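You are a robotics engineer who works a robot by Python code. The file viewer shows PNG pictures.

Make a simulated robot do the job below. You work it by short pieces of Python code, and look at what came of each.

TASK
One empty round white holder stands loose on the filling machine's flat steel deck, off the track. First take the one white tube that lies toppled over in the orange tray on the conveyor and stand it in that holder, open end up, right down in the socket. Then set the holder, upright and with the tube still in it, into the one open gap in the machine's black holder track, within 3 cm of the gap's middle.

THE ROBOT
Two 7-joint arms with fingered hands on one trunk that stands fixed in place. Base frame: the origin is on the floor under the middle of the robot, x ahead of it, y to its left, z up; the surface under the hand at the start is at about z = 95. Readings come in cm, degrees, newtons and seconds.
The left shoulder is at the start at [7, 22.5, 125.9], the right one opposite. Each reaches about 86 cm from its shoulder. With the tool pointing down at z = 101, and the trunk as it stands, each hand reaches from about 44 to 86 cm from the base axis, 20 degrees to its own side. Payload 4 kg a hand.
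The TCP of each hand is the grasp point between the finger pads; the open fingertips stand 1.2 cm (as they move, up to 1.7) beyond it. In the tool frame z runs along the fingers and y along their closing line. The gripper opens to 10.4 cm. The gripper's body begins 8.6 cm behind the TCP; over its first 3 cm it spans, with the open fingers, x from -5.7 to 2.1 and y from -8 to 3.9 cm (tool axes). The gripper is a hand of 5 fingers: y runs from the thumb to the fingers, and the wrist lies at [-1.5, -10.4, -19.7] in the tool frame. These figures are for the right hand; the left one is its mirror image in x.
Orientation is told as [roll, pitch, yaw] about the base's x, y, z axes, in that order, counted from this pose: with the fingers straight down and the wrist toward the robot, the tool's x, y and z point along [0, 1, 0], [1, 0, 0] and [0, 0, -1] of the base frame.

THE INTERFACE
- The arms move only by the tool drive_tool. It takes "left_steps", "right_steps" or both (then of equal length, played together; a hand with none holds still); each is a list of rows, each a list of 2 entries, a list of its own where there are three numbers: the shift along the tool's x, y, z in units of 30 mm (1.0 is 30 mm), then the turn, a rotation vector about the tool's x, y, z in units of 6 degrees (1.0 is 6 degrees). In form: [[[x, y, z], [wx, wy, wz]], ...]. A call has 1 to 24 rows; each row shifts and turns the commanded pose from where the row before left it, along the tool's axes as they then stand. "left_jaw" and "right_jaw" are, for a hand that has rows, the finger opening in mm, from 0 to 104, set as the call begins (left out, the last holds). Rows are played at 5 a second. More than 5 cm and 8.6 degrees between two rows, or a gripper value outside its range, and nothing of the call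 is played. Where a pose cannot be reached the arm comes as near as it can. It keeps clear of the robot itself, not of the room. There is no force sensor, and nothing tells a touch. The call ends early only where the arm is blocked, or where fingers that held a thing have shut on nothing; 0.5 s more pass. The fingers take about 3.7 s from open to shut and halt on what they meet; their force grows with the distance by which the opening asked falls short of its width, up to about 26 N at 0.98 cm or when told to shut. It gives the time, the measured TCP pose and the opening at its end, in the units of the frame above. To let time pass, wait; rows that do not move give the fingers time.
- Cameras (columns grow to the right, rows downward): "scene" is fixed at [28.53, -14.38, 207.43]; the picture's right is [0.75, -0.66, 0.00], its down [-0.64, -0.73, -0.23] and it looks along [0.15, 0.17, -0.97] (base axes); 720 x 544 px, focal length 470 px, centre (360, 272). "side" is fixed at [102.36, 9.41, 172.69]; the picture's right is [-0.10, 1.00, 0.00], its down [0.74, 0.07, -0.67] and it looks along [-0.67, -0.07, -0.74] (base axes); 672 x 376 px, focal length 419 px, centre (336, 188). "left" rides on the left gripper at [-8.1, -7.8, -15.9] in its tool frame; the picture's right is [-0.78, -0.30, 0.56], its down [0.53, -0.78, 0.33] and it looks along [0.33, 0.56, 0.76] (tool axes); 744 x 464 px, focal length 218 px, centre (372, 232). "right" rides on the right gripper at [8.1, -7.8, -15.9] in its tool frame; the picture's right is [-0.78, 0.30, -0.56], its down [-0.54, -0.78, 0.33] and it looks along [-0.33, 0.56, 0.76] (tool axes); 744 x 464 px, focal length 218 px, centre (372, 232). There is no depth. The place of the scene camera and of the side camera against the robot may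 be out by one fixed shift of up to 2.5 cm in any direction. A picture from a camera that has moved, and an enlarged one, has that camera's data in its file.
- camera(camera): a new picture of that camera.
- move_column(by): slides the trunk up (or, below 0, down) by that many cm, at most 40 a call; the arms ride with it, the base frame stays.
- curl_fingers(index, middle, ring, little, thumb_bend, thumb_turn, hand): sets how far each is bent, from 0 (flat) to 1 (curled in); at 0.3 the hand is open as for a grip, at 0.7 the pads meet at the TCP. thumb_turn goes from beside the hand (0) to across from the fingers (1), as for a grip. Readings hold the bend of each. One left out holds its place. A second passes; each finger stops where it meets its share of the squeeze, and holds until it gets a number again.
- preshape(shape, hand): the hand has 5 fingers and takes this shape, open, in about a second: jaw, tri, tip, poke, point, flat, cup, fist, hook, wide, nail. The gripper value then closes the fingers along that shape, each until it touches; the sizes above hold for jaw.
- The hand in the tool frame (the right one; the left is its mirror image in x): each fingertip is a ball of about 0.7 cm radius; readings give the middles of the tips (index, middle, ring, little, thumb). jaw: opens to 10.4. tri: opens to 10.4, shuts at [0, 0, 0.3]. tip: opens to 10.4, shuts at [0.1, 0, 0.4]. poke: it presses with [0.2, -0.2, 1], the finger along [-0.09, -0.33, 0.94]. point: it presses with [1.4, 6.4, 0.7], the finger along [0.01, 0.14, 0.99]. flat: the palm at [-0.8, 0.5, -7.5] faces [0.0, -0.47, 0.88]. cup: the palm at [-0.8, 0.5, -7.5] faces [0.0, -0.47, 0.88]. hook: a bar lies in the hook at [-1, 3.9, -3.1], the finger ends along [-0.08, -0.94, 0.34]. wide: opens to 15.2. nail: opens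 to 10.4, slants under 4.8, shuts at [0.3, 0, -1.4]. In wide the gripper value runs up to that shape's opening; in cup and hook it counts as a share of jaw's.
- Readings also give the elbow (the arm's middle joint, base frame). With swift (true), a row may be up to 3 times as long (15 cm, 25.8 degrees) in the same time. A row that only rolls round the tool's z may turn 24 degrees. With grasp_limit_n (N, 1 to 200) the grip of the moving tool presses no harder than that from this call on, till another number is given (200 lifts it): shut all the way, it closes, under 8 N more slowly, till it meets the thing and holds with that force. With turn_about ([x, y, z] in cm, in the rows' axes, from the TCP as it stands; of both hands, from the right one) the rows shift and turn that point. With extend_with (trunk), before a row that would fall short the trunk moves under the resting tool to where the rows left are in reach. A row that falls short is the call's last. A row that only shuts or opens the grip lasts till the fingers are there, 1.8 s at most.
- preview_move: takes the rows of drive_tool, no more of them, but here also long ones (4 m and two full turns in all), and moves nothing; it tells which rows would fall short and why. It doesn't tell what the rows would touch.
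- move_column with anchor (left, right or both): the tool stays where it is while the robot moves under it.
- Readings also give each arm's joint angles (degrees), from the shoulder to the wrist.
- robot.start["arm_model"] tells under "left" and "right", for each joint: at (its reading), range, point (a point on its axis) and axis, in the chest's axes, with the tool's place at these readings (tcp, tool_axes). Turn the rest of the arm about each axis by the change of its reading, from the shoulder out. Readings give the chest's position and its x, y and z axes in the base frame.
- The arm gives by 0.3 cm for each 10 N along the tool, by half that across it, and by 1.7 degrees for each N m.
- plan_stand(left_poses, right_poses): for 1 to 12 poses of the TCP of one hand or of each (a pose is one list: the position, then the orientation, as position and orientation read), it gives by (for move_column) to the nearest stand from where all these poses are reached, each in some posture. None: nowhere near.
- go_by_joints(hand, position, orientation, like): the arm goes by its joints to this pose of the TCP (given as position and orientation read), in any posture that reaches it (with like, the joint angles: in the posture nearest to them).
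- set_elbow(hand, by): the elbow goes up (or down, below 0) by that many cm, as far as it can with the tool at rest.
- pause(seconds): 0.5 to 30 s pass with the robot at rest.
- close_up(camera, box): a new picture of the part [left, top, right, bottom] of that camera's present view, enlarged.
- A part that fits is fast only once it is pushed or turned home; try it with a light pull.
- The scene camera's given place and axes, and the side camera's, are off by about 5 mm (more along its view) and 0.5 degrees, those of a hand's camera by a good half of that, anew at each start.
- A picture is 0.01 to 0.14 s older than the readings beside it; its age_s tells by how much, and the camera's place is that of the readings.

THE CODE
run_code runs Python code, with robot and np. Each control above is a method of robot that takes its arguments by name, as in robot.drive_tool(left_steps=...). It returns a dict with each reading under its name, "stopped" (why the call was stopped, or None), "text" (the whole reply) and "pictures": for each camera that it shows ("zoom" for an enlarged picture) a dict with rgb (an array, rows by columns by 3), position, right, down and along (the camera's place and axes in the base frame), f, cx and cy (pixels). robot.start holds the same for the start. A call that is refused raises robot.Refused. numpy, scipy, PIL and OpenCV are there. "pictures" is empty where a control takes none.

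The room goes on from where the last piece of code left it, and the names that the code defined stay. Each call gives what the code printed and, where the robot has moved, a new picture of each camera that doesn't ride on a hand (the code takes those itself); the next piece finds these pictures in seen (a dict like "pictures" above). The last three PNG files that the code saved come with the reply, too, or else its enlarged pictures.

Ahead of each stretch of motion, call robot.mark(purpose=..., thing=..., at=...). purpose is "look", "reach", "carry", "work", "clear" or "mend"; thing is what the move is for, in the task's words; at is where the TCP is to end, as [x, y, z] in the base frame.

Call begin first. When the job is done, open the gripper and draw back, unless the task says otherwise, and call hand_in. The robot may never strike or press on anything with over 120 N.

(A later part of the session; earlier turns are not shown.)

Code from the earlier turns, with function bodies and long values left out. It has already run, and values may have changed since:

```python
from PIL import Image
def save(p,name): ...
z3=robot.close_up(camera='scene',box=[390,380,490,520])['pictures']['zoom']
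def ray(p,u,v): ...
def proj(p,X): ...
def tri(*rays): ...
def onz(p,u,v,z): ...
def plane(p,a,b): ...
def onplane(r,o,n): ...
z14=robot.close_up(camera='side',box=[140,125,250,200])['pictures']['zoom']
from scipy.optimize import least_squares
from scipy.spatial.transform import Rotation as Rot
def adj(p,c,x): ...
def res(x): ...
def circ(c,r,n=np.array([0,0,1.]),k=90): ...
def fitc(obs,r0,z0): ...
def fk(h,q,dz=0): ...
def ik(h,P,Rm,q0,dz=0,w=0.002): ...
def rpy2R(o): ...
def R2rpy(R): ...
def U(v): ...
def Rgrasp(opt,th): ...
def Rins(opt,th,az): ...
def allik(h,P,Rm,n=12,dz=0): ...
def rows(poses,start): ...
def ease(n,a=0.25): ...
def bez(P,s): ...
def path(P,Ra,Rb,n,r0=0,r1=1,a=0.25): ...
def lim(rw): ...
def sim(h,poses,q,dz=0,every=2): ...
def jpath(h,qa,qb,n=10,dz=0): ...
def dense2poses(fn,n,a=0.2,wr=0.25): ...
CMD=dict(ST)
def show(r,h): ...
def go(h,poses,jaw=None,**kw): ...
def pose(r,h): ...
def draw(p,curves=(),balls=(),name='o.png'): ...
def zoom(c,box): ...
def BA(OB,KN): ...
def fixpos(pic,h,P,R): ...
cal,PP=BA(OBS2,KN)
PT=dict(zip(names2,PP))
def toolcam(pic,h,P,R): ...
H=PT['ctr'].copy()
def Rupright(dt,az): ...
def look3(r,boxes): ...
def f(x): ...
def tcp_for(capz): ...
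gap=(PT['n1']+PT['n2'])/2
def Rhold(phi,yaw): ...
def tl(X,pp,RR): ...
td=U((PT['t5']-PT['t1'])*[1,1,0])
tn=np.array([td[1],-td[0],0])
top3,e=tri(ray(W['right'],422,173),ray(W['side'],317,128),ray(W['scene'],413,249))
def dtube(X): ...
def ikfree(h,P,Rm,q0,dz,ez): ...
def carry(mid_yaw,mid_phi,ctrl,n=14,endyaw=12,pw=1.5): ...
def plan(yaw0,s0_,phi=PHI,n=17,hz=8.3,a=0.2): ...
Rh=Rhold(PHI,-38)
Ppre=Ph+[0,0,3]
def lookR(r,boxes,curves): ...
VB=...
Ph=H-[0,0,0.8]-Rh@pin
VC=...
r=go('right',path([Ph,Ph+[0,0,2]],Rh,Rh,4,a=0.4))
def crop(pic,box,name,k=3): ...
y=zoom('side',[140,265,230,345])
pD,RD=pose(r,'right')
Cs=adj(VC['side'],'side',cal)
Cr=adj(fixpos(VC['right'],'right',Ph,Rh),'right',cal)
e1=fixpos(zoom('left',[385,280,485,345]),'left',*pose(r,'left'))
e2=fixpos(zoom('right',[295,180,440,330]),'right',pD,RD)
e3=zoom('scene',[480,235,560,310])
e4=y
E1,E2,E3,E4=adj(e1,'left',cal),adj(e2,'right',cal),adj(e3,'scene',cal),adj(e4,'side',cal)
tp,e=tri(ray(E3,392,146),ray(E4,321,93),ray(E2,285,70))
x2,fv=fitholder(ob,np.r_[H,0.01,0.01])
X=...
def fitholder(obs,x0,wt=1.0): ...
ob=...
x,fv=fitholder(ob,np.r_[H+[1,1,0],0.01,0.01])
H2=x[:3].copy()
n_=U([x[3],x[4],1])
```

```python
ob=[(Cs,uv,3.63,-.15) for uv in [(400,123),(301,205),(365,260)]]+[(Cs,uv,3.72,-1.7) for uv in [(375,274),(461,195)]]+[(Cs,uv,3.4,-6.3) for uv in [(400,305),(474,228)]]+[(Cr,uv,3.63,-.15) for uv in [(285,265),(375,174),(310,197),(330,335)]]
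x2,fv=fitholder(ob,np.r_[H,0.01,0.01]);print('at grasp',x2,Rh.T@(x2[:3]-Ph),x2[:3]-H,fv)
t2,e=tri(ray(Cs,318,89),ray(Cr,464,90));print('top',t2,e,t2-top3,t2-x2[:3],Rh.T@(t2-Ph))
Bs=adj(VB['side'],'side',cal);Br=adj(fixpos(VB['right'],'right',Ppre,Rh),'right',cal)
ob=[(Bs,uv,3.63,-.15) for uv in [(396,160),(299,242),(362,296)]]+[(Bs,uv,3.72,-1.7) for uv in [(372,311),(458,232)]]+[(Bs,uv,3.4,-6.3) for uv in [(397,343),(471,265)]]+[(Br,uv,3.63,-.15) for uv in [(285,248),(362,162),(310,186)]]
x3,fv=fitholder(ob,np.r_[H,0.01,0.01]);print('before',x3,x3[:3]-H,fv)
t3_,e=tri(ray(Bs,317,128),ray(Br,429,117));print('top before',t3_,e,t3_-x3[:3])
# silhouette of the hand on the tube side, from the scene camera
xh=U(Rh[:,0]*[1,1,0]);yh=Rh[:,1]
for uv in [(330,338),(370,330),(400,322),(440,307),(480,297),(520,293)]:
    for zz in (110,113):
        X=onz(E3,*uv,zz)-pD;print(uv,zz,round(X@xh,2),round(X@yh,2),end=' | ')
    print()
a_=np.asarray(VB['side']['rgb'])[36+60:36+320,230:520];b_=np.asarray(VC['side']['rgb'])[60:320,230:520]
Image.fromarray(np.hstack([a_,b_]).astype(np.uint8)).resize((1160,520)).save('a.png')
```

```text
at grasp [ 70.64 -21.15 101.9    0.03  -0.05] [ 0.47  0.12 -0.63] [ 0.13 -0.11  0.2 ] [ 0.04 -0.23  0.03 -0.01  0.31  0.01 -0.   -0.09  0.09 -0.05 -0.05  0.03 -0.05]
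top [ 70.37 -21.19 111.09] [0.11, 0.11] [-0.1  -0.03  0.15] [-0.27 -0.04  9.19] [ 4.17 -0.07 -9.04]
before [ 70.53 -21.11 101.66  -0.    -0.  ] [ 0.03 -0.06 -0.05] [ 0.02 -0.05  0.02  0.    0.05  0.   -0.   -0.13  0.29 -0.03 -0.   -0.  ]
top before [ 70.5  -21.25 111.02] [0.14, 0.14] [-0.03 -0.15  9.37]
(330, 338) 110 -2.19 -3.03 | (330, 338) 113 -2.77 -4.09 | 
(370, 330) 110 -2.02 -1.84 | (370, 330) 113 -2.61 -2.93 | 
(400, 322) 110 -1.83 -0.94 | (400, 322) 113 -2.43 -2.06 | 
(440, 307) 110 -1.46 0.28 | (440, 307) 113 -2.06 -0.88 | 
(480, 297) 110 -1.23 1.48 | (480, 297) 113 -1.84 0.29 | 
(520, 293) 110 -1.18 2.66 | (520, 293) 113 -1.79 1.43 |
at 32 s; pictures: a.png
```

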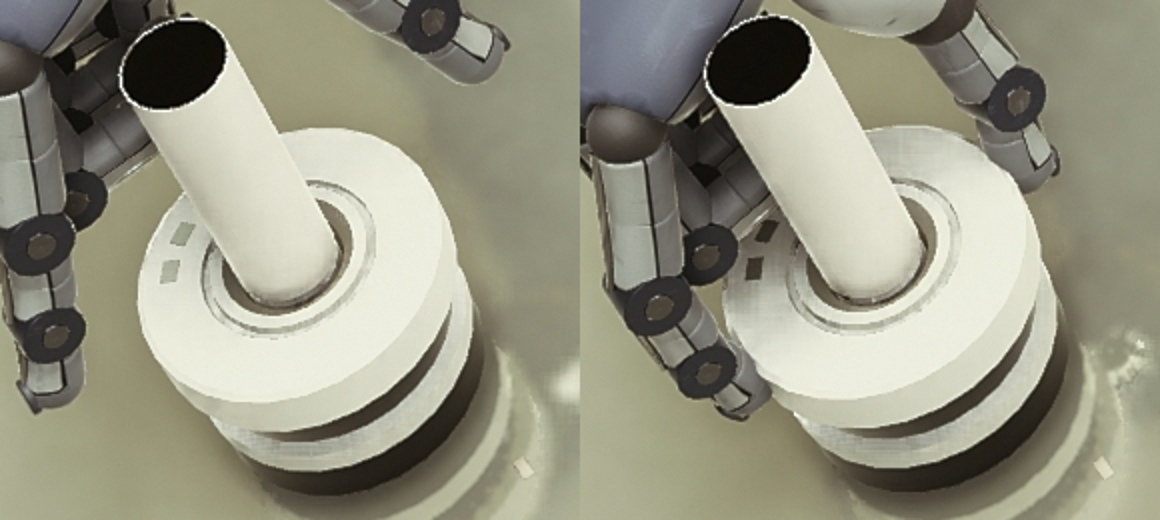

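```python
PHI=27
Rh=Rhold(PHI,-38);pin=np.array([0.03,0,0.3])
H2=np.array([71.44,-19.85,101.7]);Ph=H2-[0,0,1.1]-Rh@pin
robot.mark(purpose='mend',thing='loose white holder with the tube',at=[float(x) for x in Ph])
Pup=pD+[0,0,1.6]
r=go('right',path([pD,Pup],RD,Rh,4,a=0.4),jaw=104,grasp_limit_n=200)
r=robot.preshape(shape='tri',hand='right');show(r,'right')
VE=lookR(r,{'right':[250,150,480,360],'side':[115,245,255,350],'left':[375,255,505,350]},[circ(H2-[0,0,.15],3.63,k=50),circ(H2+[0,0,9.3],1.17,k=30)])
```

```text
t 33.5 stopped None
  position [70.49, -21.16, 104.76]
  orientation [27.0, 0.0, -38.0]
  grip_width 9.04
  bend [0.31, 0.93, 0.95, 0.97, 0.35, 0.98]
  fingertips [[-0.01, 5.75, 0.27], [-0.74, -0.45, -4.66], [-2.56, -0.7, -5.61], [-3.6, -0.81, -6.24], [0.02, -5.85, 0.16]]
  joint angles [62.1, 36.8, -54.3, 87.3, -145.9, 74.4, -92.7]
  elbow [31.86, -40.78, 114.0]
  chest [0.07, 0.04, 125.9]
  aimed [ 70.49 -21.28 104.76] [ 27.   0. -38.]
t 34.6 stopped None
  position [70.47, -21.2, 104.72]
  orientation [27.0, 0.0, -38.0]
  grip_width 9.32
  bend [0.3, 0.35, 0.95, 0.96, 0.35, 0.97]
  fingertips [[0.89, 5.74, 0.34], [-0.96, 5.36, 0.39], [-2.56, -0.7, -5.61], [-3.6, -0.81, -6.24], [0.02, -5.85, 0.16]]
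  joint angles [62.1, 36.8, -54.3, 87.3, -145.9, 74.4, -92.6]
  elbow [31.84, -41.12, 114.36]
  chest [0.06, 0.03, 125.9]
at 36 s; pictures: scene, side, right.png, side.png, left.png
```

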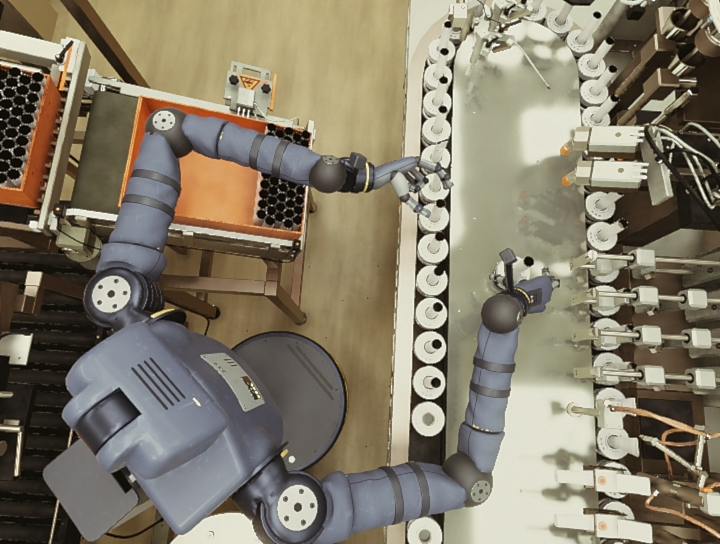

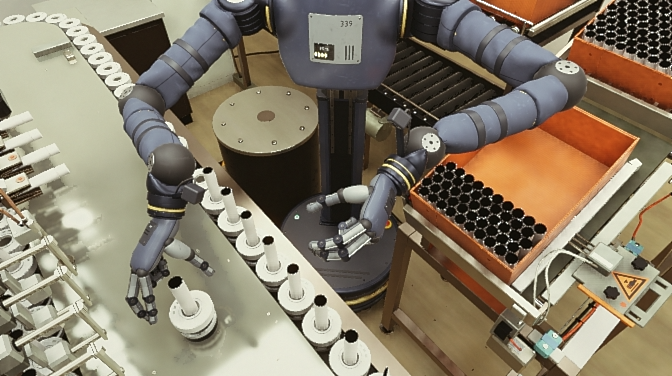

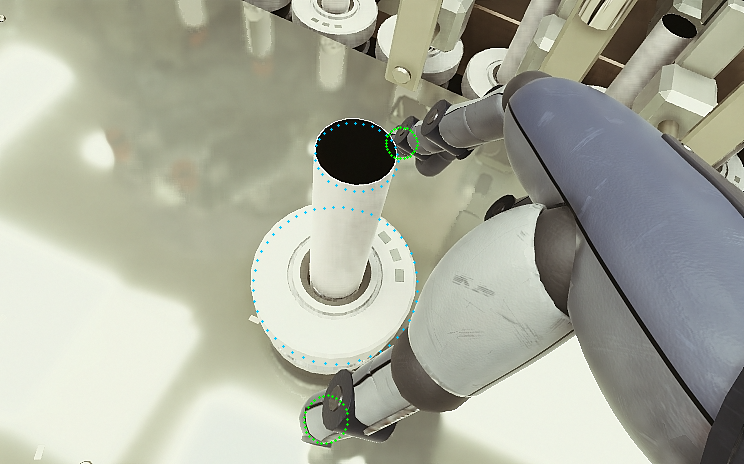

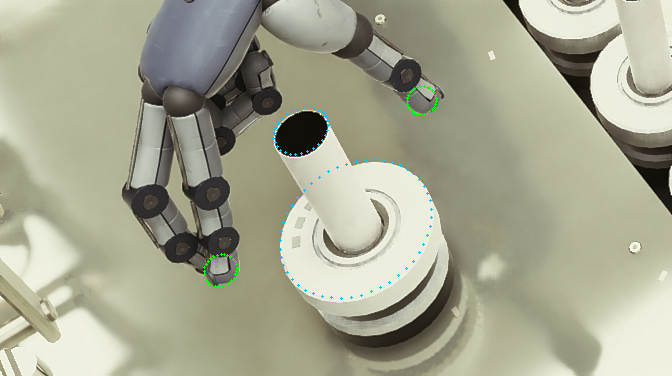

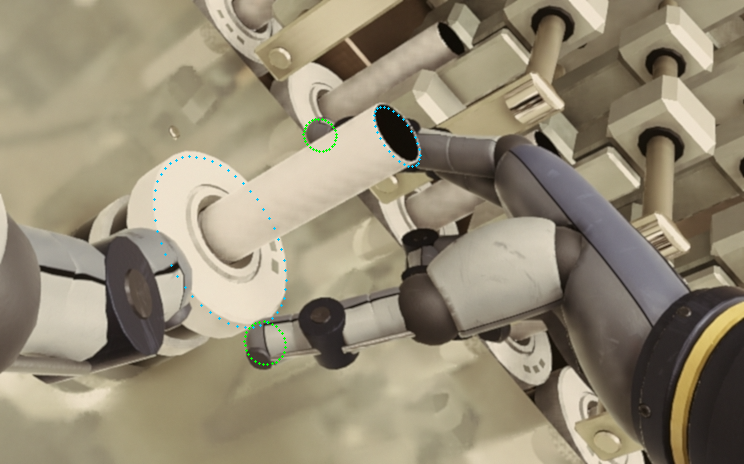

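```python
Es,Er,El=[adj(VE[c],c,cal) for c in ('side','right','left')]
ob=[(Es,uv,3.63,-.15) for uv in [(377,162),(280,245),(345,298)]]+[(Es,uv,3.4,-6.3) for uv in [(378,345),(451,268)]]+[(Er,uv,3.63,-.15) for uv in [(251,280),(416,278),(285,213),(395,227)]]+[(El,uv,3.63,-.15) for uv in [(190,151),(286,275)]]
x,fv=fitholder(ob,np.r_[H2,0.0,0.0],wt=10);print(x,fv)
H2=np.r_[x[:2],101.7];Ph=H2-[0,0,1.1]-Rh@pin
r=go('right',path([CMD['right'][0],Ph+[0,0,2.8],Ph],Rh,Rh,6,a=0.35))
r=go('right',[CMD['right']],jaw=0)
VF=lookR(r,{'right':[250,150,480,360],'side':[115,250,255,355],'left':[375,255,505,350]},[circ(H2-[0,0,.15],3.63,k=50),circ(H2+[0,0,9.3],1.17,k=30)])
```

```text
[ 71.62 -19.78 101.92  -0.     0.  ] [-0.04 -0.07 -0.09 -0.06 -0.06 -0.02 -0.01  0.17  0.04 -0.02 -0.11 -0.01  0.01]
t 40.0 stopped None
  position [71.64, -19.88, 100.96]
  orientation [27.0, 0.0, -38.0]
  grip_width 9.52
  bend [0.31, 0.31, 0.95, 0.96, 0.35, 0.97]
  fingertips [[0.88, 5.69, 0.29], [-0.91, 5.85, 0.24], [-2.56, -0.7, -5.61], [-3.6, -0.81, -6.24], [0.02, -5.85, 0.16]]
  joint angles [60.0, 33.8, -56.5, 82.9, -149.2, 70.1, -91.1]
  elbow [32.2, -39.06, 112.69]
  chest [0.06, 0.04, 125.9]
  aimed [ 71.52 -19.91 100.85] [ 27.   0. -38.]
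t 42.1 stopped None
  position [71.63, -19.92, 100.96]
  orientation [27.0, 0.0, -38.0]
  grip_width 6.65
  bend [0.39, 0.41, 0.98, 1.0, 0.5, 0.99]
  fingertips [[0.79, 4.65, 0.56], [-1.0, 4.48, 0.35], [-2.56, -0.74, -6.04], [-3.57, -0.81, -6.7], [0.06, -3.55, 0.24]]
  joint angles [60.0, 33.9, -56.5, 83.0, -149.3, 70.1, -91.0]
  elbow [32.2, -39.06, 112.69]
  chest [0.07, 0.02, 125.9]
  aimed [ 71.52 -19.91 100.85] [ 27.   0. -38.]
at 42 s; pictures: scene, side, right.png, side.png, left.png
```

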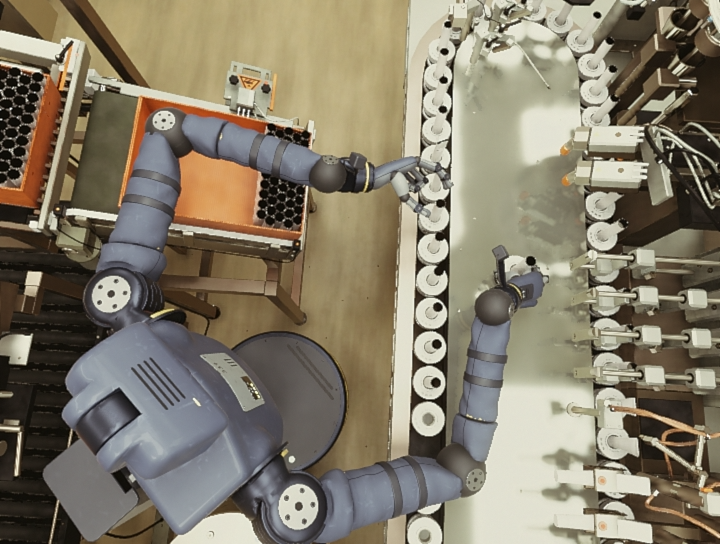

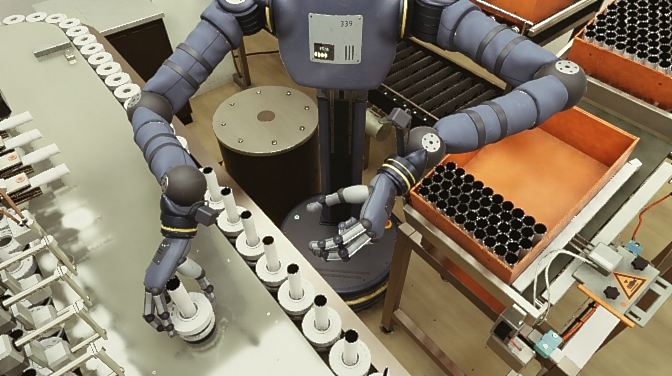

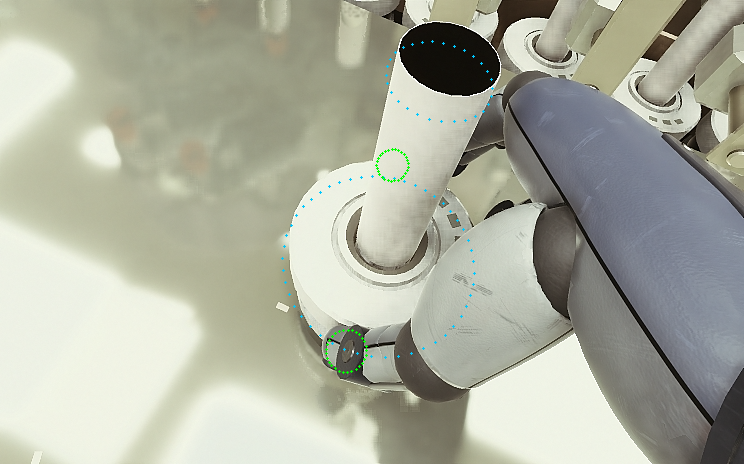

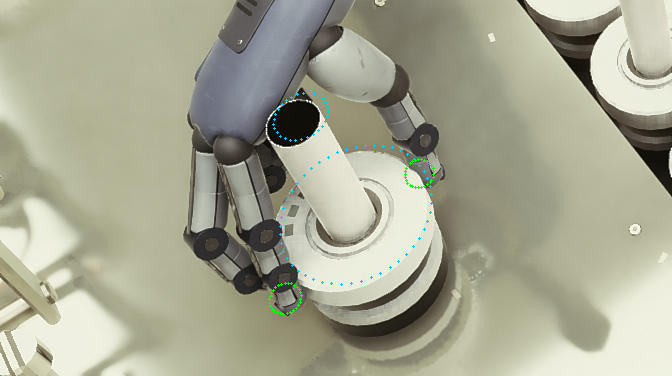

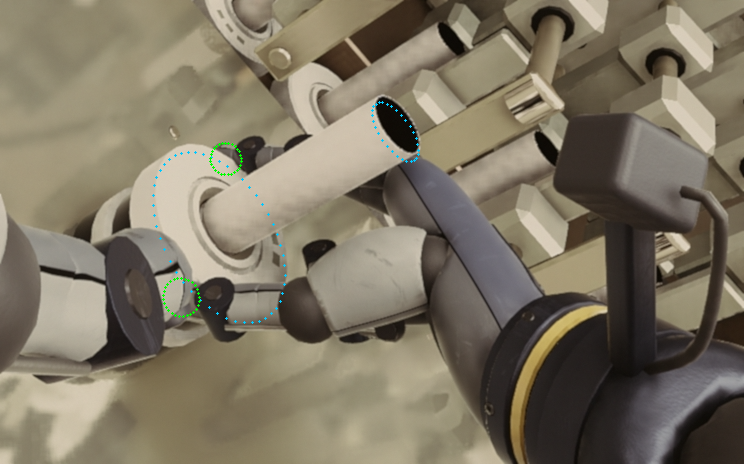

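```python
Rgap=Rhold(PHI,12);Pgap=gap-[0,0,1.1]-Rgap@(pin+[0,.55,0])
robot.mark(purpose='carry',thing='white holder with the tube, to the gap in the track',at=[float(x) for x in Pgap])
r=go('right',path([Ph,Ph+[0,0,0.8]],Rh,Rh,3,a=0.4))
VG=lookR(r,{'right':[250,150,480,360],'side':[115,250,255,355],'left':[375,255,505,350]},[circ(H2-[0,0,.15],3.63,k=50),circ(H2+[0,0,9.3],1.17,k=30)])
```

```text
t 43.2 stopped None
  position [71.6, -19.99, 101.64]
  orientation [27.0, 0.1, -38.0]
  grip_width 6.51
  bend [0.39, 0.41, 1.0, 1.0, 0.54, 1.0]
  fingertips [[0.79, 4.65, 0.56], [-1.0, 4.48, 0.35], [-2.48, -0.46, -6.49], [-3.73, -0.65, -6.99], [-0.02, -3.63, 0.32]]
  joint angles [60.8, 33.9, -56.3, 83.2, -148.6, 71.0, -91.3]
  elbow [32.25, -39.58, 113.11]
  chest [0.09, 0.01, 125.9]
  aimed [ 71.52 -19.91 101.65] [ 27.   0. -38.]
at 43 s; pictures: scene, side, right.png, side.png, left.png
```

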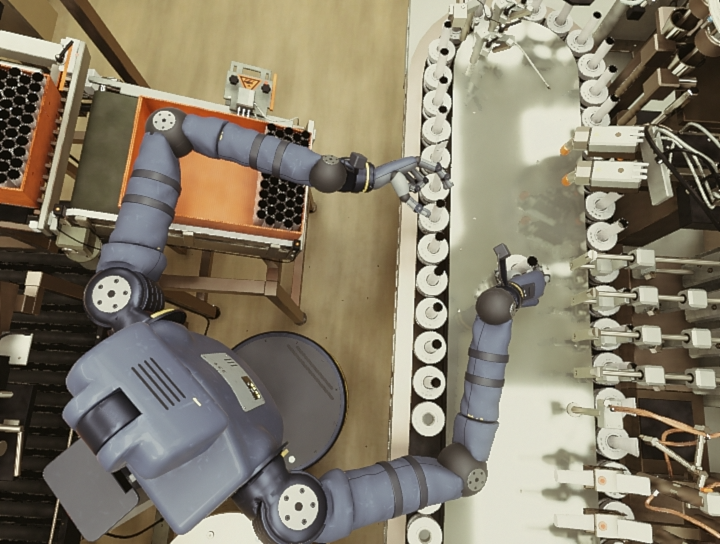

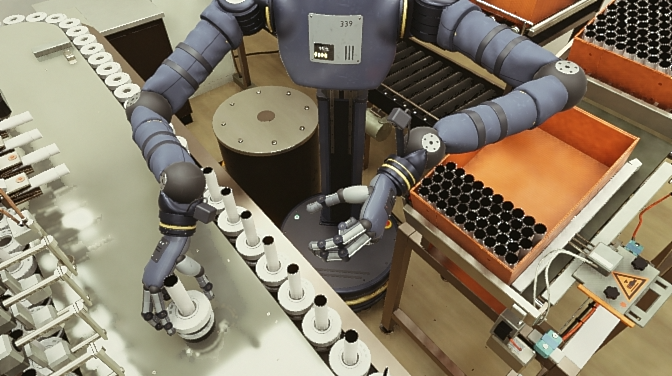

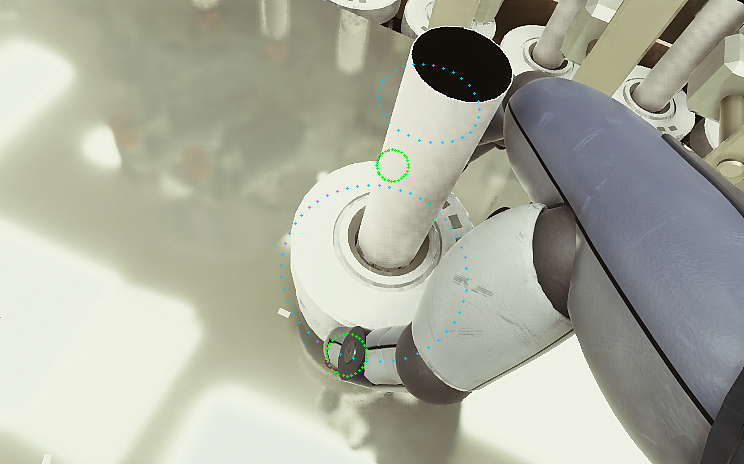

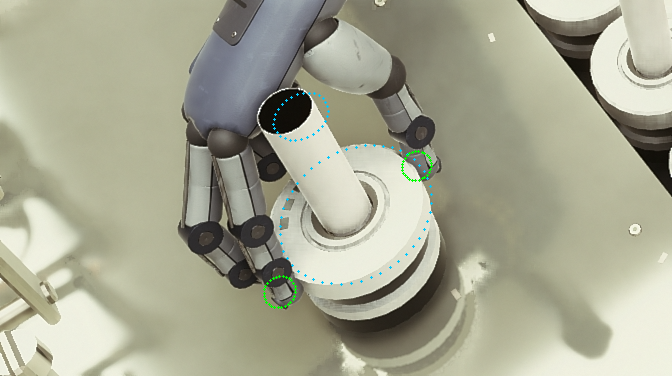

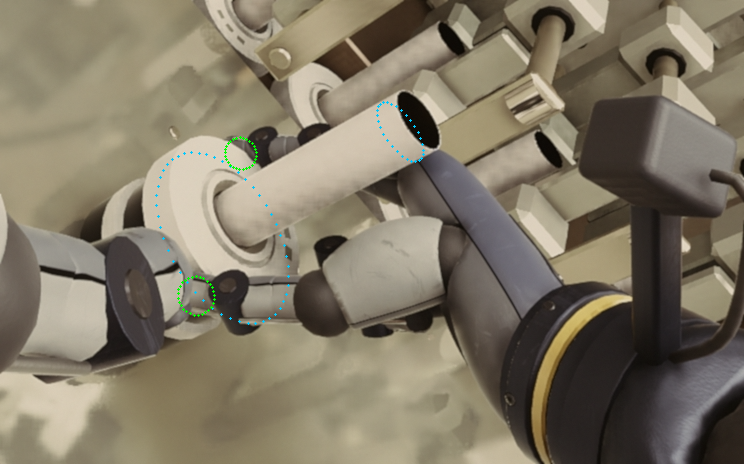

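```python
pG,RG=CMD['right']
Gs,Gr,Gl=adj(VG['side'],'side',cal),adj(fixpos(VG['right'],'right',pG,RG),'right',cal),adj(VG['left'],'left',cal)
tp,e=tri(ray(Gs,285,111),ray(Gr,462,64),ray(Gl,419,120));print('top',tp,e)
ct,e=tri(ray(Gs,346,212),ray(Gr,387,237),ray(Gl,239,215));print('ctr',ct,e,np.degrees((tp-ct)[:2]/9.3))
Fs,Fr,Fl=adj(VF['side'],'side',cal),adj(fixpos(VF['right'],'right',Ph,Rh),'right',cal),adj(VF['left'],'left',cal)
tp0,e=tri(ray(Fs,293,123),ray(Fr,450,58),ray(Fl,399,124));ct0,e=tri(ray(Fs,351,219),ray(Fr,385,237),ray(Fl,226,222));print(tp0,ct0,np.degrees((tp0-ct0)[:2]/9.3))
ob=[(Gs,uv,3.63,-.15) for uv in [(368,144),(271,228),(338,283)]]+[(Gs,uv,3.4,-6.3) for uv in [(374,332),(446,255)]]+[(Gr,uv,3.63,-.15) for uv in [(290,245),(372,161),(315,183)]]+[(Gl,uv,3.63,-.15) for uv in [(205,136),(297,258)]]+[(Gl,uv,3.4,-6.3) for uv in [(82,220),(105,200)]]
x,fv=fitholder(ob,np.r_[ct,0.0,0.0],wt=.3);print(x,np.degrees(x[3:]),fv)
Ht=RG.T@(ct-pG);print('holder top centre in tool',Ht)
Rgap=Rhold(PHI,12);Pgap=gap-Rgap@Ht
ctrl=[pG,pG+[-3,-3,3],pG+[-18,-17,0],Pgap+[11,-3,9.3],Pgap+[0,0,8.2]]
p5=path(ctrl,RG,Rgap,24,0.55,1,a=0.25);r5=rows(p5,CMD['right']);print(lim(r5))
for pp,RR in p5[1::2]: print(pp,R2rpy(RR),round((pp-gap)@tn,1),round(np.linalg.norm((pp-PT['t1'])[:2]),1))
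print(robot.preview_move(right_steps=r5)['text'])
print(robot.preview_move(right_steps=rows(p5[3:]+[(Pgap+[0,0,4],Rgap),(Pgap,Rgap),(Pgap+[0,0,6],Rgap)],CMD['right']))['text'])
```

```text
top [ 71.82 -20.3  111.68] [0.06, 0.14, 0.13]
ctr [ 72.1  -20.04 102.44] [0.12, 0.18, 0.08] [-1.69 -1.66]
[ 71.96 -20.1  111.03] [ 72.08 -19.98 101.8 ] [-0.72 -0.73]
[ 72.04 -20.1  102.48   0.    -0.11] [ 0.11 -6.13] [ 0.06 -0.1  -0.01 -0.01 -0.34 -0.07  0.19  0.    0.03 -0.05  0.05 -0.06  0.   -0.03]
holder top centre in tool [ 0.59  0.53 -0.59]
(np.float64(2.9887322985768643), np.float64(5.860290670417265))
[ 71.16 -20.27 101.94] [ 27.   0. -38.] 17.9 31.0
[ 69.96 -21.41 102.45] [ 27.   0. -38.] 17.9 29.6
[ 67.21 -23.84 102.89] [ 27.   0. -38.] 17.6 26.6
[ 63.23 -27.   103.03] [ 27.   0. -38.] 17.0 22.6
[ 58.54 -30.26 102.98] [ 27.   0. -38.] 16.0 18.5
[ 53.4  -33.25 102.89] [ 27.   0. -38.] 14.5 14.9
[ 48.02 -35.71 102.81] [ 27.     0.   -31.83] 12.4 12.5
[ 42.61 -37.41 102.76] [ 27.     0.   -20.11] 9.8 12.0
[ 37.31 -38.22 102.72] [27.    0.   -8.39] 6.6 13.0
[ 32.68 -38.14 102.59] [27.    0.    2.31] 3.3 14.9
[ 29.88 -37.69 102.42] [27.    0.    9.11] 0.9 16.2
[ 28.73 -37.4  102.32] [27.  0. 12.] -0.1 16.8
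every row is in reach
right fingertips at the last pose, as now bent (base frame): [[33.0, -35.4, 102.2], [33.3, -37.1, 101.6], [29.3, -42.5, 107.0], [29.5, -43.8, 106.9], [25.2, -37.9, 102.1]]
every row is in reach
right fingertips at the last pose, as now bent (base frame): [[33.0, -35.4, 100.0], [33.3, -37.1, 99.4], [29.3, -42.5, 104.9], [29.5, -43.8, 104.8], [25.2, -37.9, 99.9]]
at 43 s; pictures: scene, side
```

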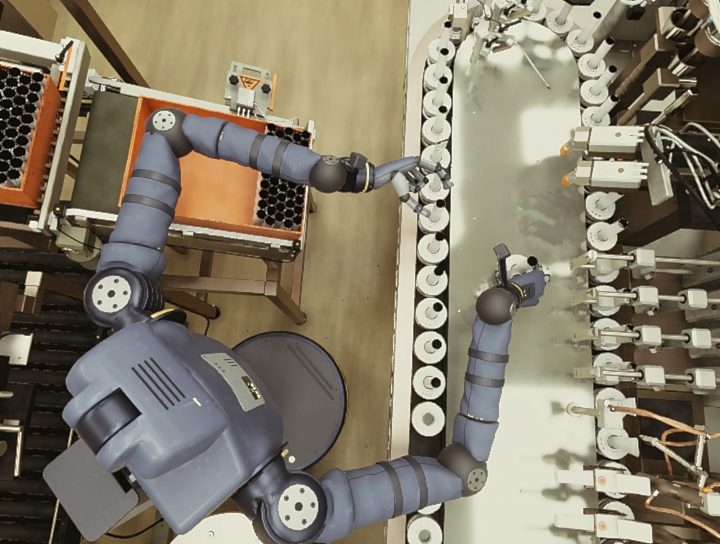

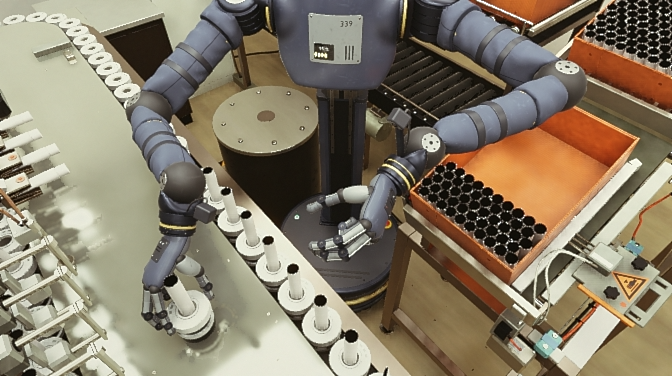

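```python
h1=zoom('side',[140,265,230,345]);h2=fixpos(zoom('left',[375,275,455,340]),'left',*pose(r,'left'));h3=zoom('scene',[480,235,560,310])
for nm,c,y in (('a','side',h1),('b','left',h2),('c','scene',h3)):
    n_=U([x[3],x[4],1]);c_=x[:3]
    draw(adj(y,c,cal),[circ(c_-.15*n_,3.63,n_,40),circ(c_-6.3*n_,3.4,n_,40)],[],nm+'.png')
```

```text
at 43 s; pictures: a.png, b.png, c.png
```

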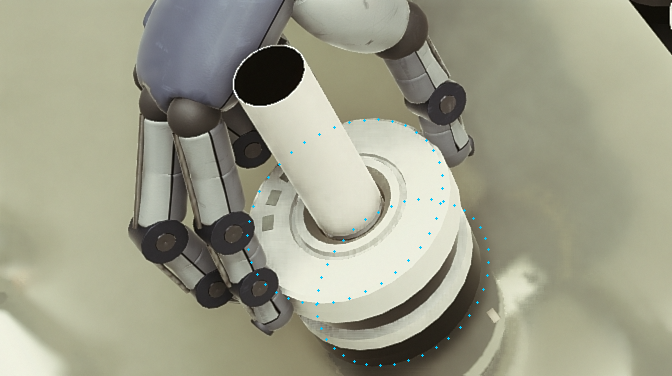

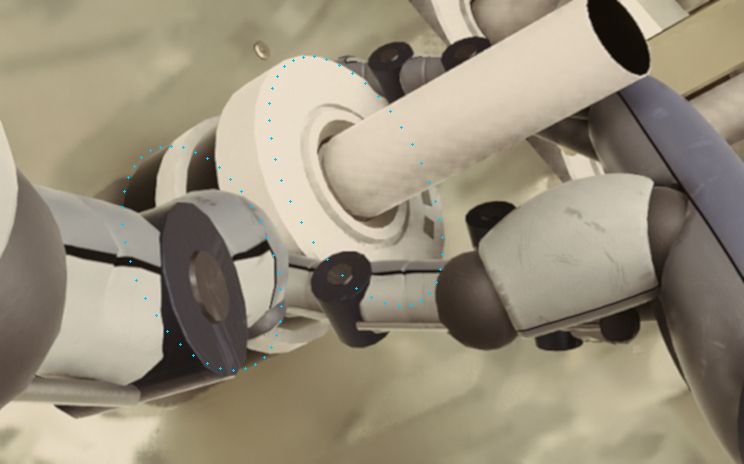

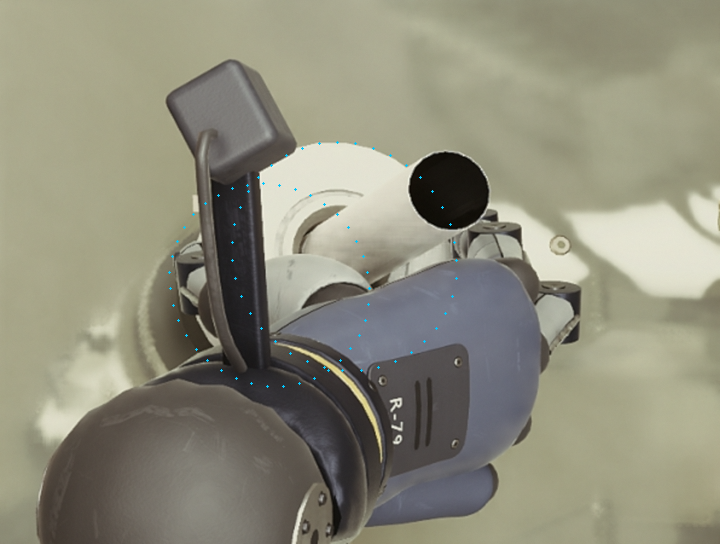

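```python
H1,H2c,H3=adj(h1,'side',cal),adj(h2,'left',cal),adj(h3,'scene',cal)
print('screw',proj(H2c,PT['screw']),proj(H3,PT['screw']),'chip',proj(H1,PT['chip']))
dd=np.array([261,49])-proj(H2c,PT['screw']);H2c['cx']+=dd[0];H2c['cy']+=dd[1]
ob=[(H1,uv,3.63,-.15) for uv in [(385,119),(249,222),(325,303)]]+[(H1,uv,3.46,-4.66) for uv in [(372,349),(425,331),(463,283),(473,235)]]+[(H1,uv,3.72,-1.7) for uv in [(350,323),(420,293),(460,215)]]+[(H2c,uv,3.63,-.15) for uv in [(310,56),(443,240)]]+[(H2c,uv,3.46,-4.66) for uv in [(156,195),(170,145),(270,353)]]+[(H2c,uv,3.72,-1.7) for uv in [(215,155),(225,105)]]+[(H3,uv,3.63,-.15) for uv in [(335,142),(400,160)]]+[(Gr,uv,3.63,-.15) for uv in [(290,245),(372,161),(315,183)]]
x,fv=fitholder(ob,np.r_[ct,0.0,0.0],wt=.1);print(x,np.degrees(x[3:]),fv)
n_=U([x[3],x[4],1]);print('axis in tool',RG.T@n_,np.degrees(np.arcsin(RG.T@n_)))
for i in (0,1,4):
    v=pG+RG@r['right_fingertips'][i]-x[:3];print(i,round(v@n_,2),round(np.linalg.norm(v-n_*(v@n_)),2))
ob=[(Fs,uv,3.63,-.15) for uv in [(375,151),(278,233),(342,290)]]+[(Fs,uv,3.4,-6.3) for uv in [(375,336),(448,260)]]+[(Fr,uv,3.63,-.15) for uv in [(288,245),(370,161),(313,183)]]
x0_,fv=fitholder(ob,np.r_[ct0,0.0,0.0],wt=.1);print('closed, before lift',x0_,np.degrees(x0_[3:]),fv)
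```

```text
screw [264.5   51.63] [559.76 244.45] chip [492.98 315.44]
[ 72.02 -19.98 102.47  -0.    -0.02] [-0.27 -1.29] [ 0.06 -0.01 -0.02 -0.    0.11 -0.02  0.03  0.    0.09 -0.03 -0.03 -0.01 -0.   -0.03  0.02  0.04 -0.04 -0.01  0.05 -0.19  0.18  0.02 -0.   -0.  ]
axis in tool [ 0.44  0.01 -0.9 ] [ 25.82   0.59 -64.18]
0 -0.93 4.28
1 -1.52 4.19
4 -1.15 4.05
closed, before lift [ 72.05 -20.04 101.9    0.    -0.03] [ 0.24 -1.56] [ 0.02 -0.33  0.02  0.   -0.01 -0.08  0.02  0.    0.   -0.  ]
at 43 s; pictures: none, as the robot has not moved
```

```python
Ht=RG.T@(x[:3]-pG);print(Ht)
Rgap=Rhold(25.8,12);Pgap=gap-0.1*tn-Rgap@Ht
ctrl=[pG,pG+[-3,-3,3],pG+[-18,-17,0],Pgap+[11,-3,9.3],Pgap+[0,0,8.2]]
p5=path(ctrl,RG,Rgap,24,0.55,1,a=0.25);r5=rows(p5,CMD['right'])
t=robot.preview_move(right_steps=r5)['text'];print(t)
if t.startswith('every'):
    r=go('right',p5)
    pp,RR=pose(r,'right');c_=pp+RR@Ht
    VH=lookR(r,{'right':[180,90,520,440],'side':[125,95,255,205],'scene':[365,385,495,535]},[circ(c_-[0,0,.15],3.63,k=50),circ(PT['n1']-[0,0,.1],3.63,k=40),circ(PT['n2']-[0,0,.1],3.63,k=40),circ(gap,3.72,k=24)])
```

```text
[ 0.6   0.43 -0.61]
every row is in reach
right fingertips at the last pose, as now bent (base frame): [[33.0, -35.3, 102.2], [33.3, -37.0, 101.6], [29.3, -42.3, 107.1], [29.5, -43.6, 107.0], [25.2, -37.8, 102.1]]
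t 48.5 stopped None
  position [28.78, -37.29, 102.48]
  orientation [25.8, 0.3, 12.1]
  grip_width 6.45
  bend [0.39, 0.41, 1.0, 1.0, 0.55, 0.99]
  fingertips [[0.79, 4.65, 0.56], [-0.87, 4.55, 0.43], [-2.5, -0.34, -6.6], [-3.73, -0.65, -6.99], [0.17, -3.59, 0.29]]
  joint angles [-5.1, 137.1, -58.2, 130.4, -129.8, -33.8, -115.7]
  elbow [10.12, -46.25, 148.64]
  chest [0.11, 0.04, 125.89]
  aimed [ 28.75 -37.33 102.3 ] [25.8  0.  12. ]
at 48 s; pictures: scene, side, right.png, side.png, scene.png
```

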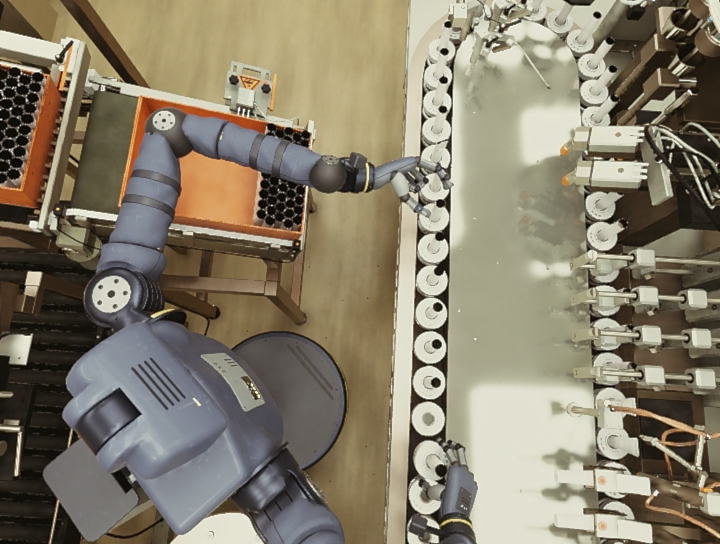

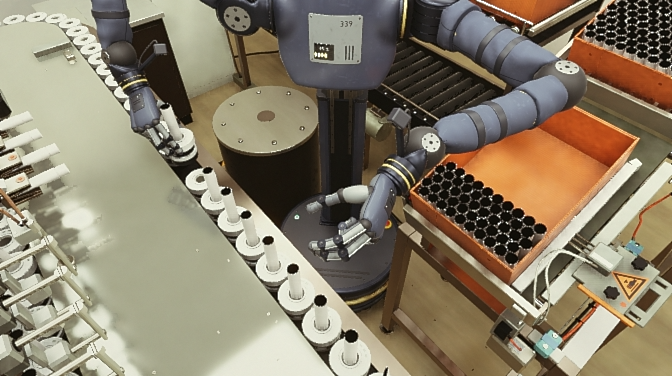

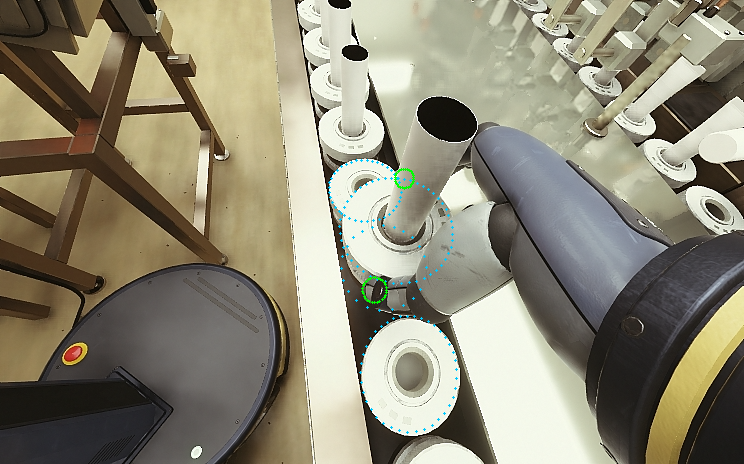

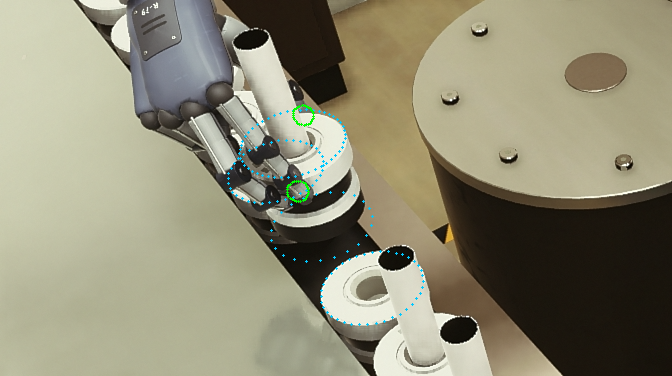

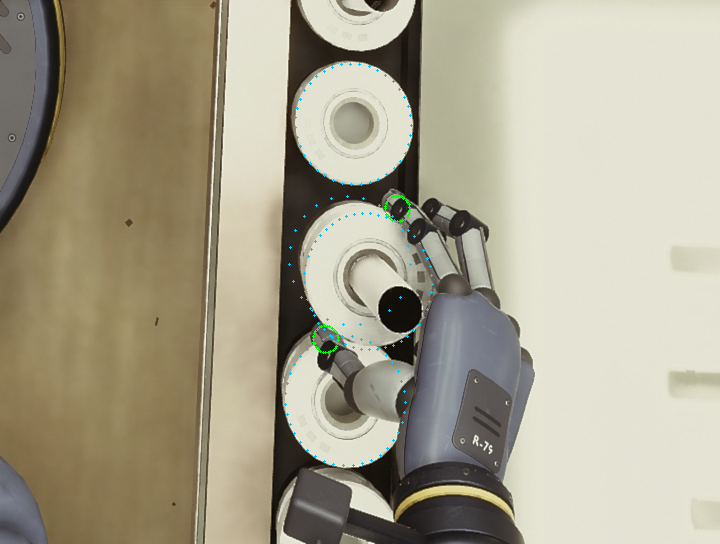

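```python
pH,RH=CMD['right']
k1=zoom('side',[140,115,225,195]);k2=zoom('scene',[385,410,490,510]);k3=fixpos(zoom('right',[310,195,450,425]),'right',pH,RH)
save(k1,'a.png');save(k2,'b.png');save(k3,'c.png')
```

```text
at 48 s; pictures: a.png, b.png, c.png
```

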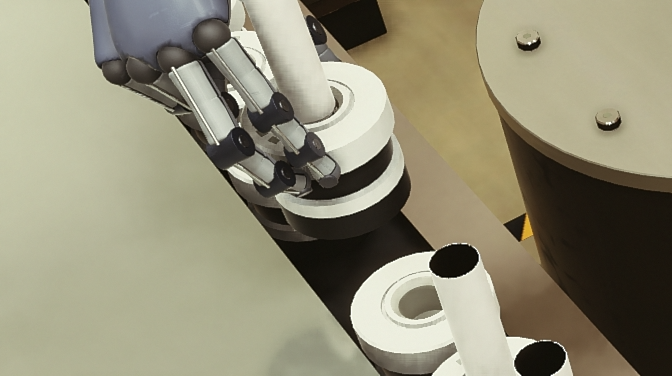

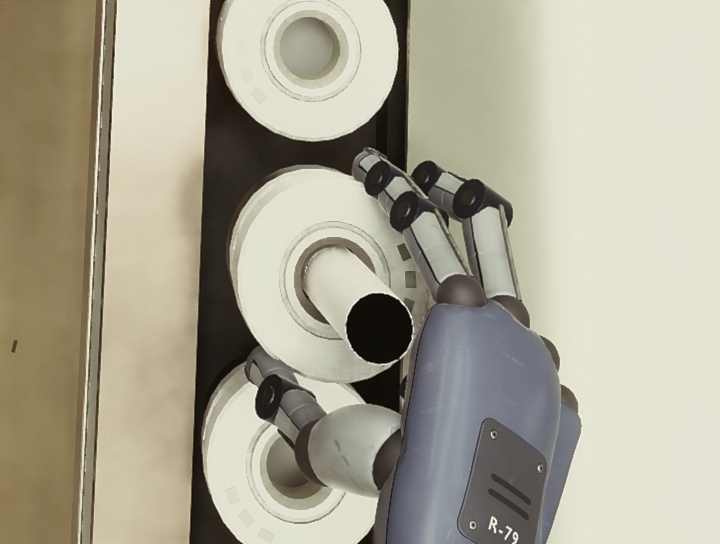

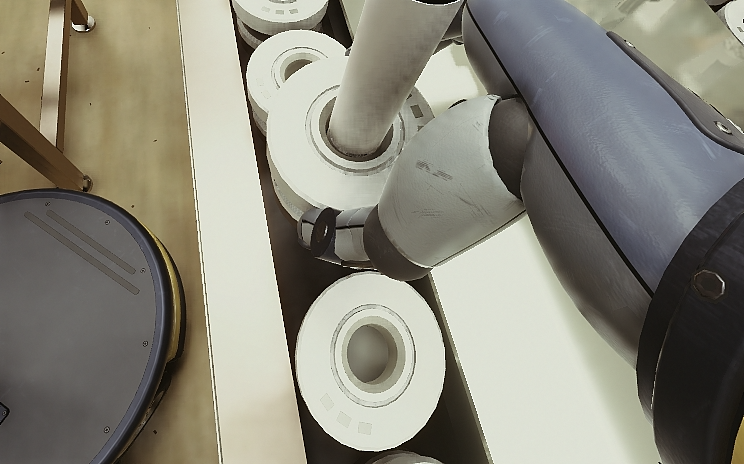

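```python
K1,K2,K3=adj(k1,'side',cal),adj(k2,'scene',cal),adj(k3,'right',cal)
print('n2',tri(ray(K3,373,355),ray(adj(z3,'scene',cal),306,449),ray(adj(z14,'side',cal),223,99)),PT['n2'],proj(K3,PT['n2']),proj(K2,PT['n1']))
ob=[(K1,uv,3.63,-.15) for uv in [(335,62),(370,72)]]+[(K1,uv,3.72,-1.7) for uv in [(394,128),(370,161)]]+[(K1,uv,3.46,-4.66) for uv in [(322,218),(365,208),(404,170),(290,210)]]+[(K1,uv,3.4,-6.3) for uv in [(330,239),(410,190),(298,231)]]+[(K2,uv,3.63,-.15) for uv in [(335,382),(270,355),(237,278),(335,179)]]+[(K2,uv,3.5,-3.72) for uv in [(315,165),(262,186),(228,255)]]+[(K3,uv,3.63,-.15) for uv in [(266,138),(290,75),(335,56)]]
x,fv=fitholder(ob,np.r_[pH+RH@Ht,0.0,0.0],wt=.1);n_=U([x[3],x[4],1]);cH=x[:3]
print(x,np.degrees(x[3:]),fv);print('in tool',RH.T@(cH-pH),np.degrees(np.arcsin(RH.T@n_)))
for nm,v in (('top',cH),('bottom',cH-6.5*n_)): print(nm,'along',round((v-gap)@td,2),'across',round((v-gap)@tn,2),'z',round(v[2],2))
for i in (0,1,4):
    v=pH+RH@r['right_fingertips'][i]-cH;print(i,round(v@n_,2),'along',round(v@td,2),'across',round(v@tn,2))
JP={}
for nm,a_,b_ in [('idx DIP',(312,147),(376,181)),('idx PIP',(280,106),(403,211)),('mid DIP',(283,176),(424,178)),('mid PIP',(241,143),(468,197)),('idx tip',(324,171),(368,165))]:
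    X,e=tri(ray(K1,*a_),ray(K2,*b_));v=X-cH;JP[nm]=v;print(nm,e,RH.T@(X-pH),round(v@n_,2),'along',round(v@td,2),'across',round(v@tn,2))
for nm,p_ in (('a',K1),('b',K2),('c',K3)):
    draw(p_,[circ(cH-.15*n_,3.63,n_,40),circ(cH-6.3*n_,3.4,n_,40),circ(cH,1.56,n_,20)],[],nm+'.png')
```

```text
n2 (array([ 23.37, -42.86,  94.77]), [0.17, 0.16, 0.07]) [ 23.51 -42.7   94.96] [370.67 346.52] [309.84  50.25]
[ 29.33 -36.86 102.99   0.03  -0.  ] [ 1.56 -0.26] [ 0.03  0.01 -0.01  0.03 -0.01 -0.05  0.02 -0.03  0.02 -0.05  0.04 -0.02 -0.    0.01 -0.01  0.27  0.13  0.02 -0.04 -0.07 -0.03  0.   -0.  ]
in tool [ 0.61  0.66 -0.48] [ 25.21   1.47 -64.74]
top along 0.23 across -0.03 z 102.99
bottom along 0.12 across -0.18 z 96.49
0 -0.76 along 3.68 across 1.67
1 -1.35 along 2.74 across 2.91
4 -0.99 along -3.59 across -2.27
idx DIP [0.09, 0.09] [ 1.62  4.59 -0.79] 0.81 along 3.71 across 1.5
idx PIP [0.08, 0.08] [ 1.94  4.32 -3.48] 3.38 along 3.0 across 2.08
mid DIP [0.04, 0.04] [-0.06  5.77 -0.79] 0.13 along 3.88 across 3.42
mid PIP [0.06, 0.06] [ 0.09  6.17 -3.72] 2.85 along 3.58 across 4.58
idx tip [0.11, 0.11] [1.26 4.9  0.58] -0.57 along 4.12 across 1.44
at 48 s; pictures: a.png, b.png, c.png
```

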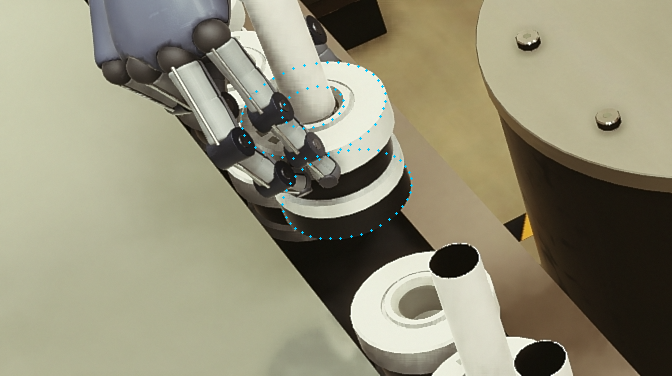

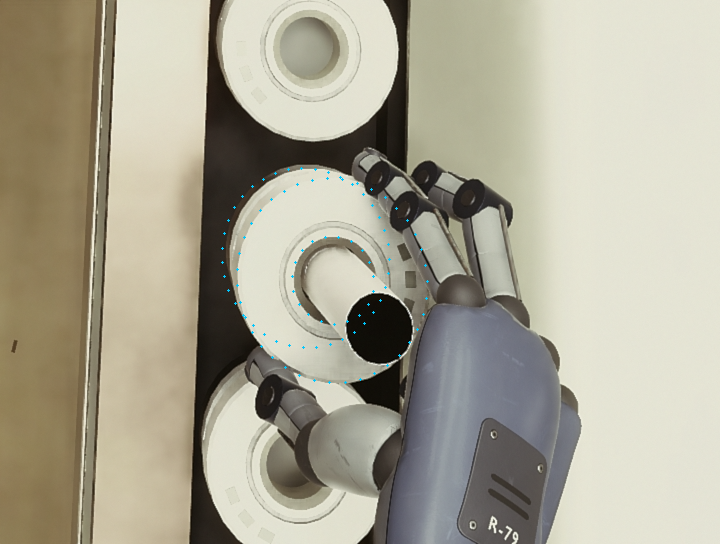

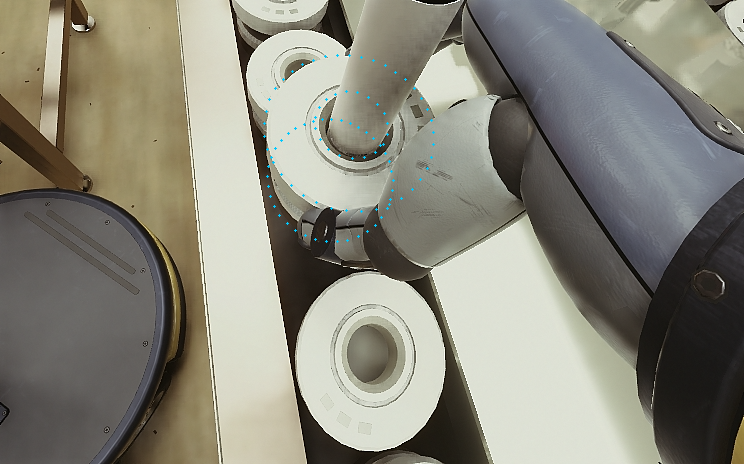

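```python
B0=cH-6.5*n_
tilt=np.radians(4.2);n_t=np.array([0,0,np.cos(tilt)])-tn*np.sin(tilt)
dRf=Rot.from_rotvec(n_t*np.radians(2.5))*Rot.from_rotvec(U(np.cross(n_,n_t))*np.arccos(n_@n_t))
B1=gap-0.05*tn-0.05*td+[0,0,-6.5+3.4*np.sin(tilt)-0.03]
p6=[]
for s_ in ease(14,0.35):
    k=min(1,s_/0.8);dR=Rot.from_rotvec(dRf.as_rotvec()*k).as_matrix()
    kx=min(1,s_/0.2);B=np.r_[B0[:2]+(B1-B0)[:2]*kx,B0[2]+(B1-B0)[2]*s_]
    p6.append((B+dR@(pH-B0),dR@RH))
t=robot.preview_move(right_steps=rows(p6,CMD['right']))['text'];print(t)
if t.startswith('every'):
    robot.mark(purpose='carry',thing='white holder with the tube, into the gap in the track',at=[float(v) for v in p6[-1][0]])
    r=go('right',p6)
    VI=lookR(r,{'right':[270,150,480,380],'side':[135,115,235,205],'scene':[385,405,490,510]},[circ(PT['n1']-[0,0,.1],3.63,k=30),circ(PT['n2']-[0,0,.1],3.63,k=30),circ(gap-[0,0,.1],3.63,k=30)])
```

```text
every row is in reach
right fingertips at the last pose, as now bent (base frame): [[32.5, -35.0, 94.5], [32.8, -36.7, 94.1], [28.8, -41.9, 99.7], [28.9, -43.2, 99.6], [24.7, -37.8, 94.0]]
t 51.8 stopped None
  position [28.11, -37.14, 94.45]
  orientation [21.7, -3.6, 14.7]
  grip_width 6.42
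  bend [0.39, 0.41, 1.0, 1.0, 0.55, 1.0]
  fingertips [[0.79, 4.65, 0.56], [-0.97, 4.45, 0.4], [-2.5, -0.34, -6.6], [-3.73, -0.65, -6.99], [0.06, -3.62, 0.35]]
  joint angles [3.0, 118.3, -65.9, 127.5, -126.8, -21.5, -135.5]
  elbow [7.01, -52.3, 140.23]
  chest [0.09, 0.03, 125.88]
  aimed [ 28.28 -37.24  94.41] [21.6 -3.6 14.7]
at 52 s; pictures: scene, side, right.png, side.png, scene.png
```

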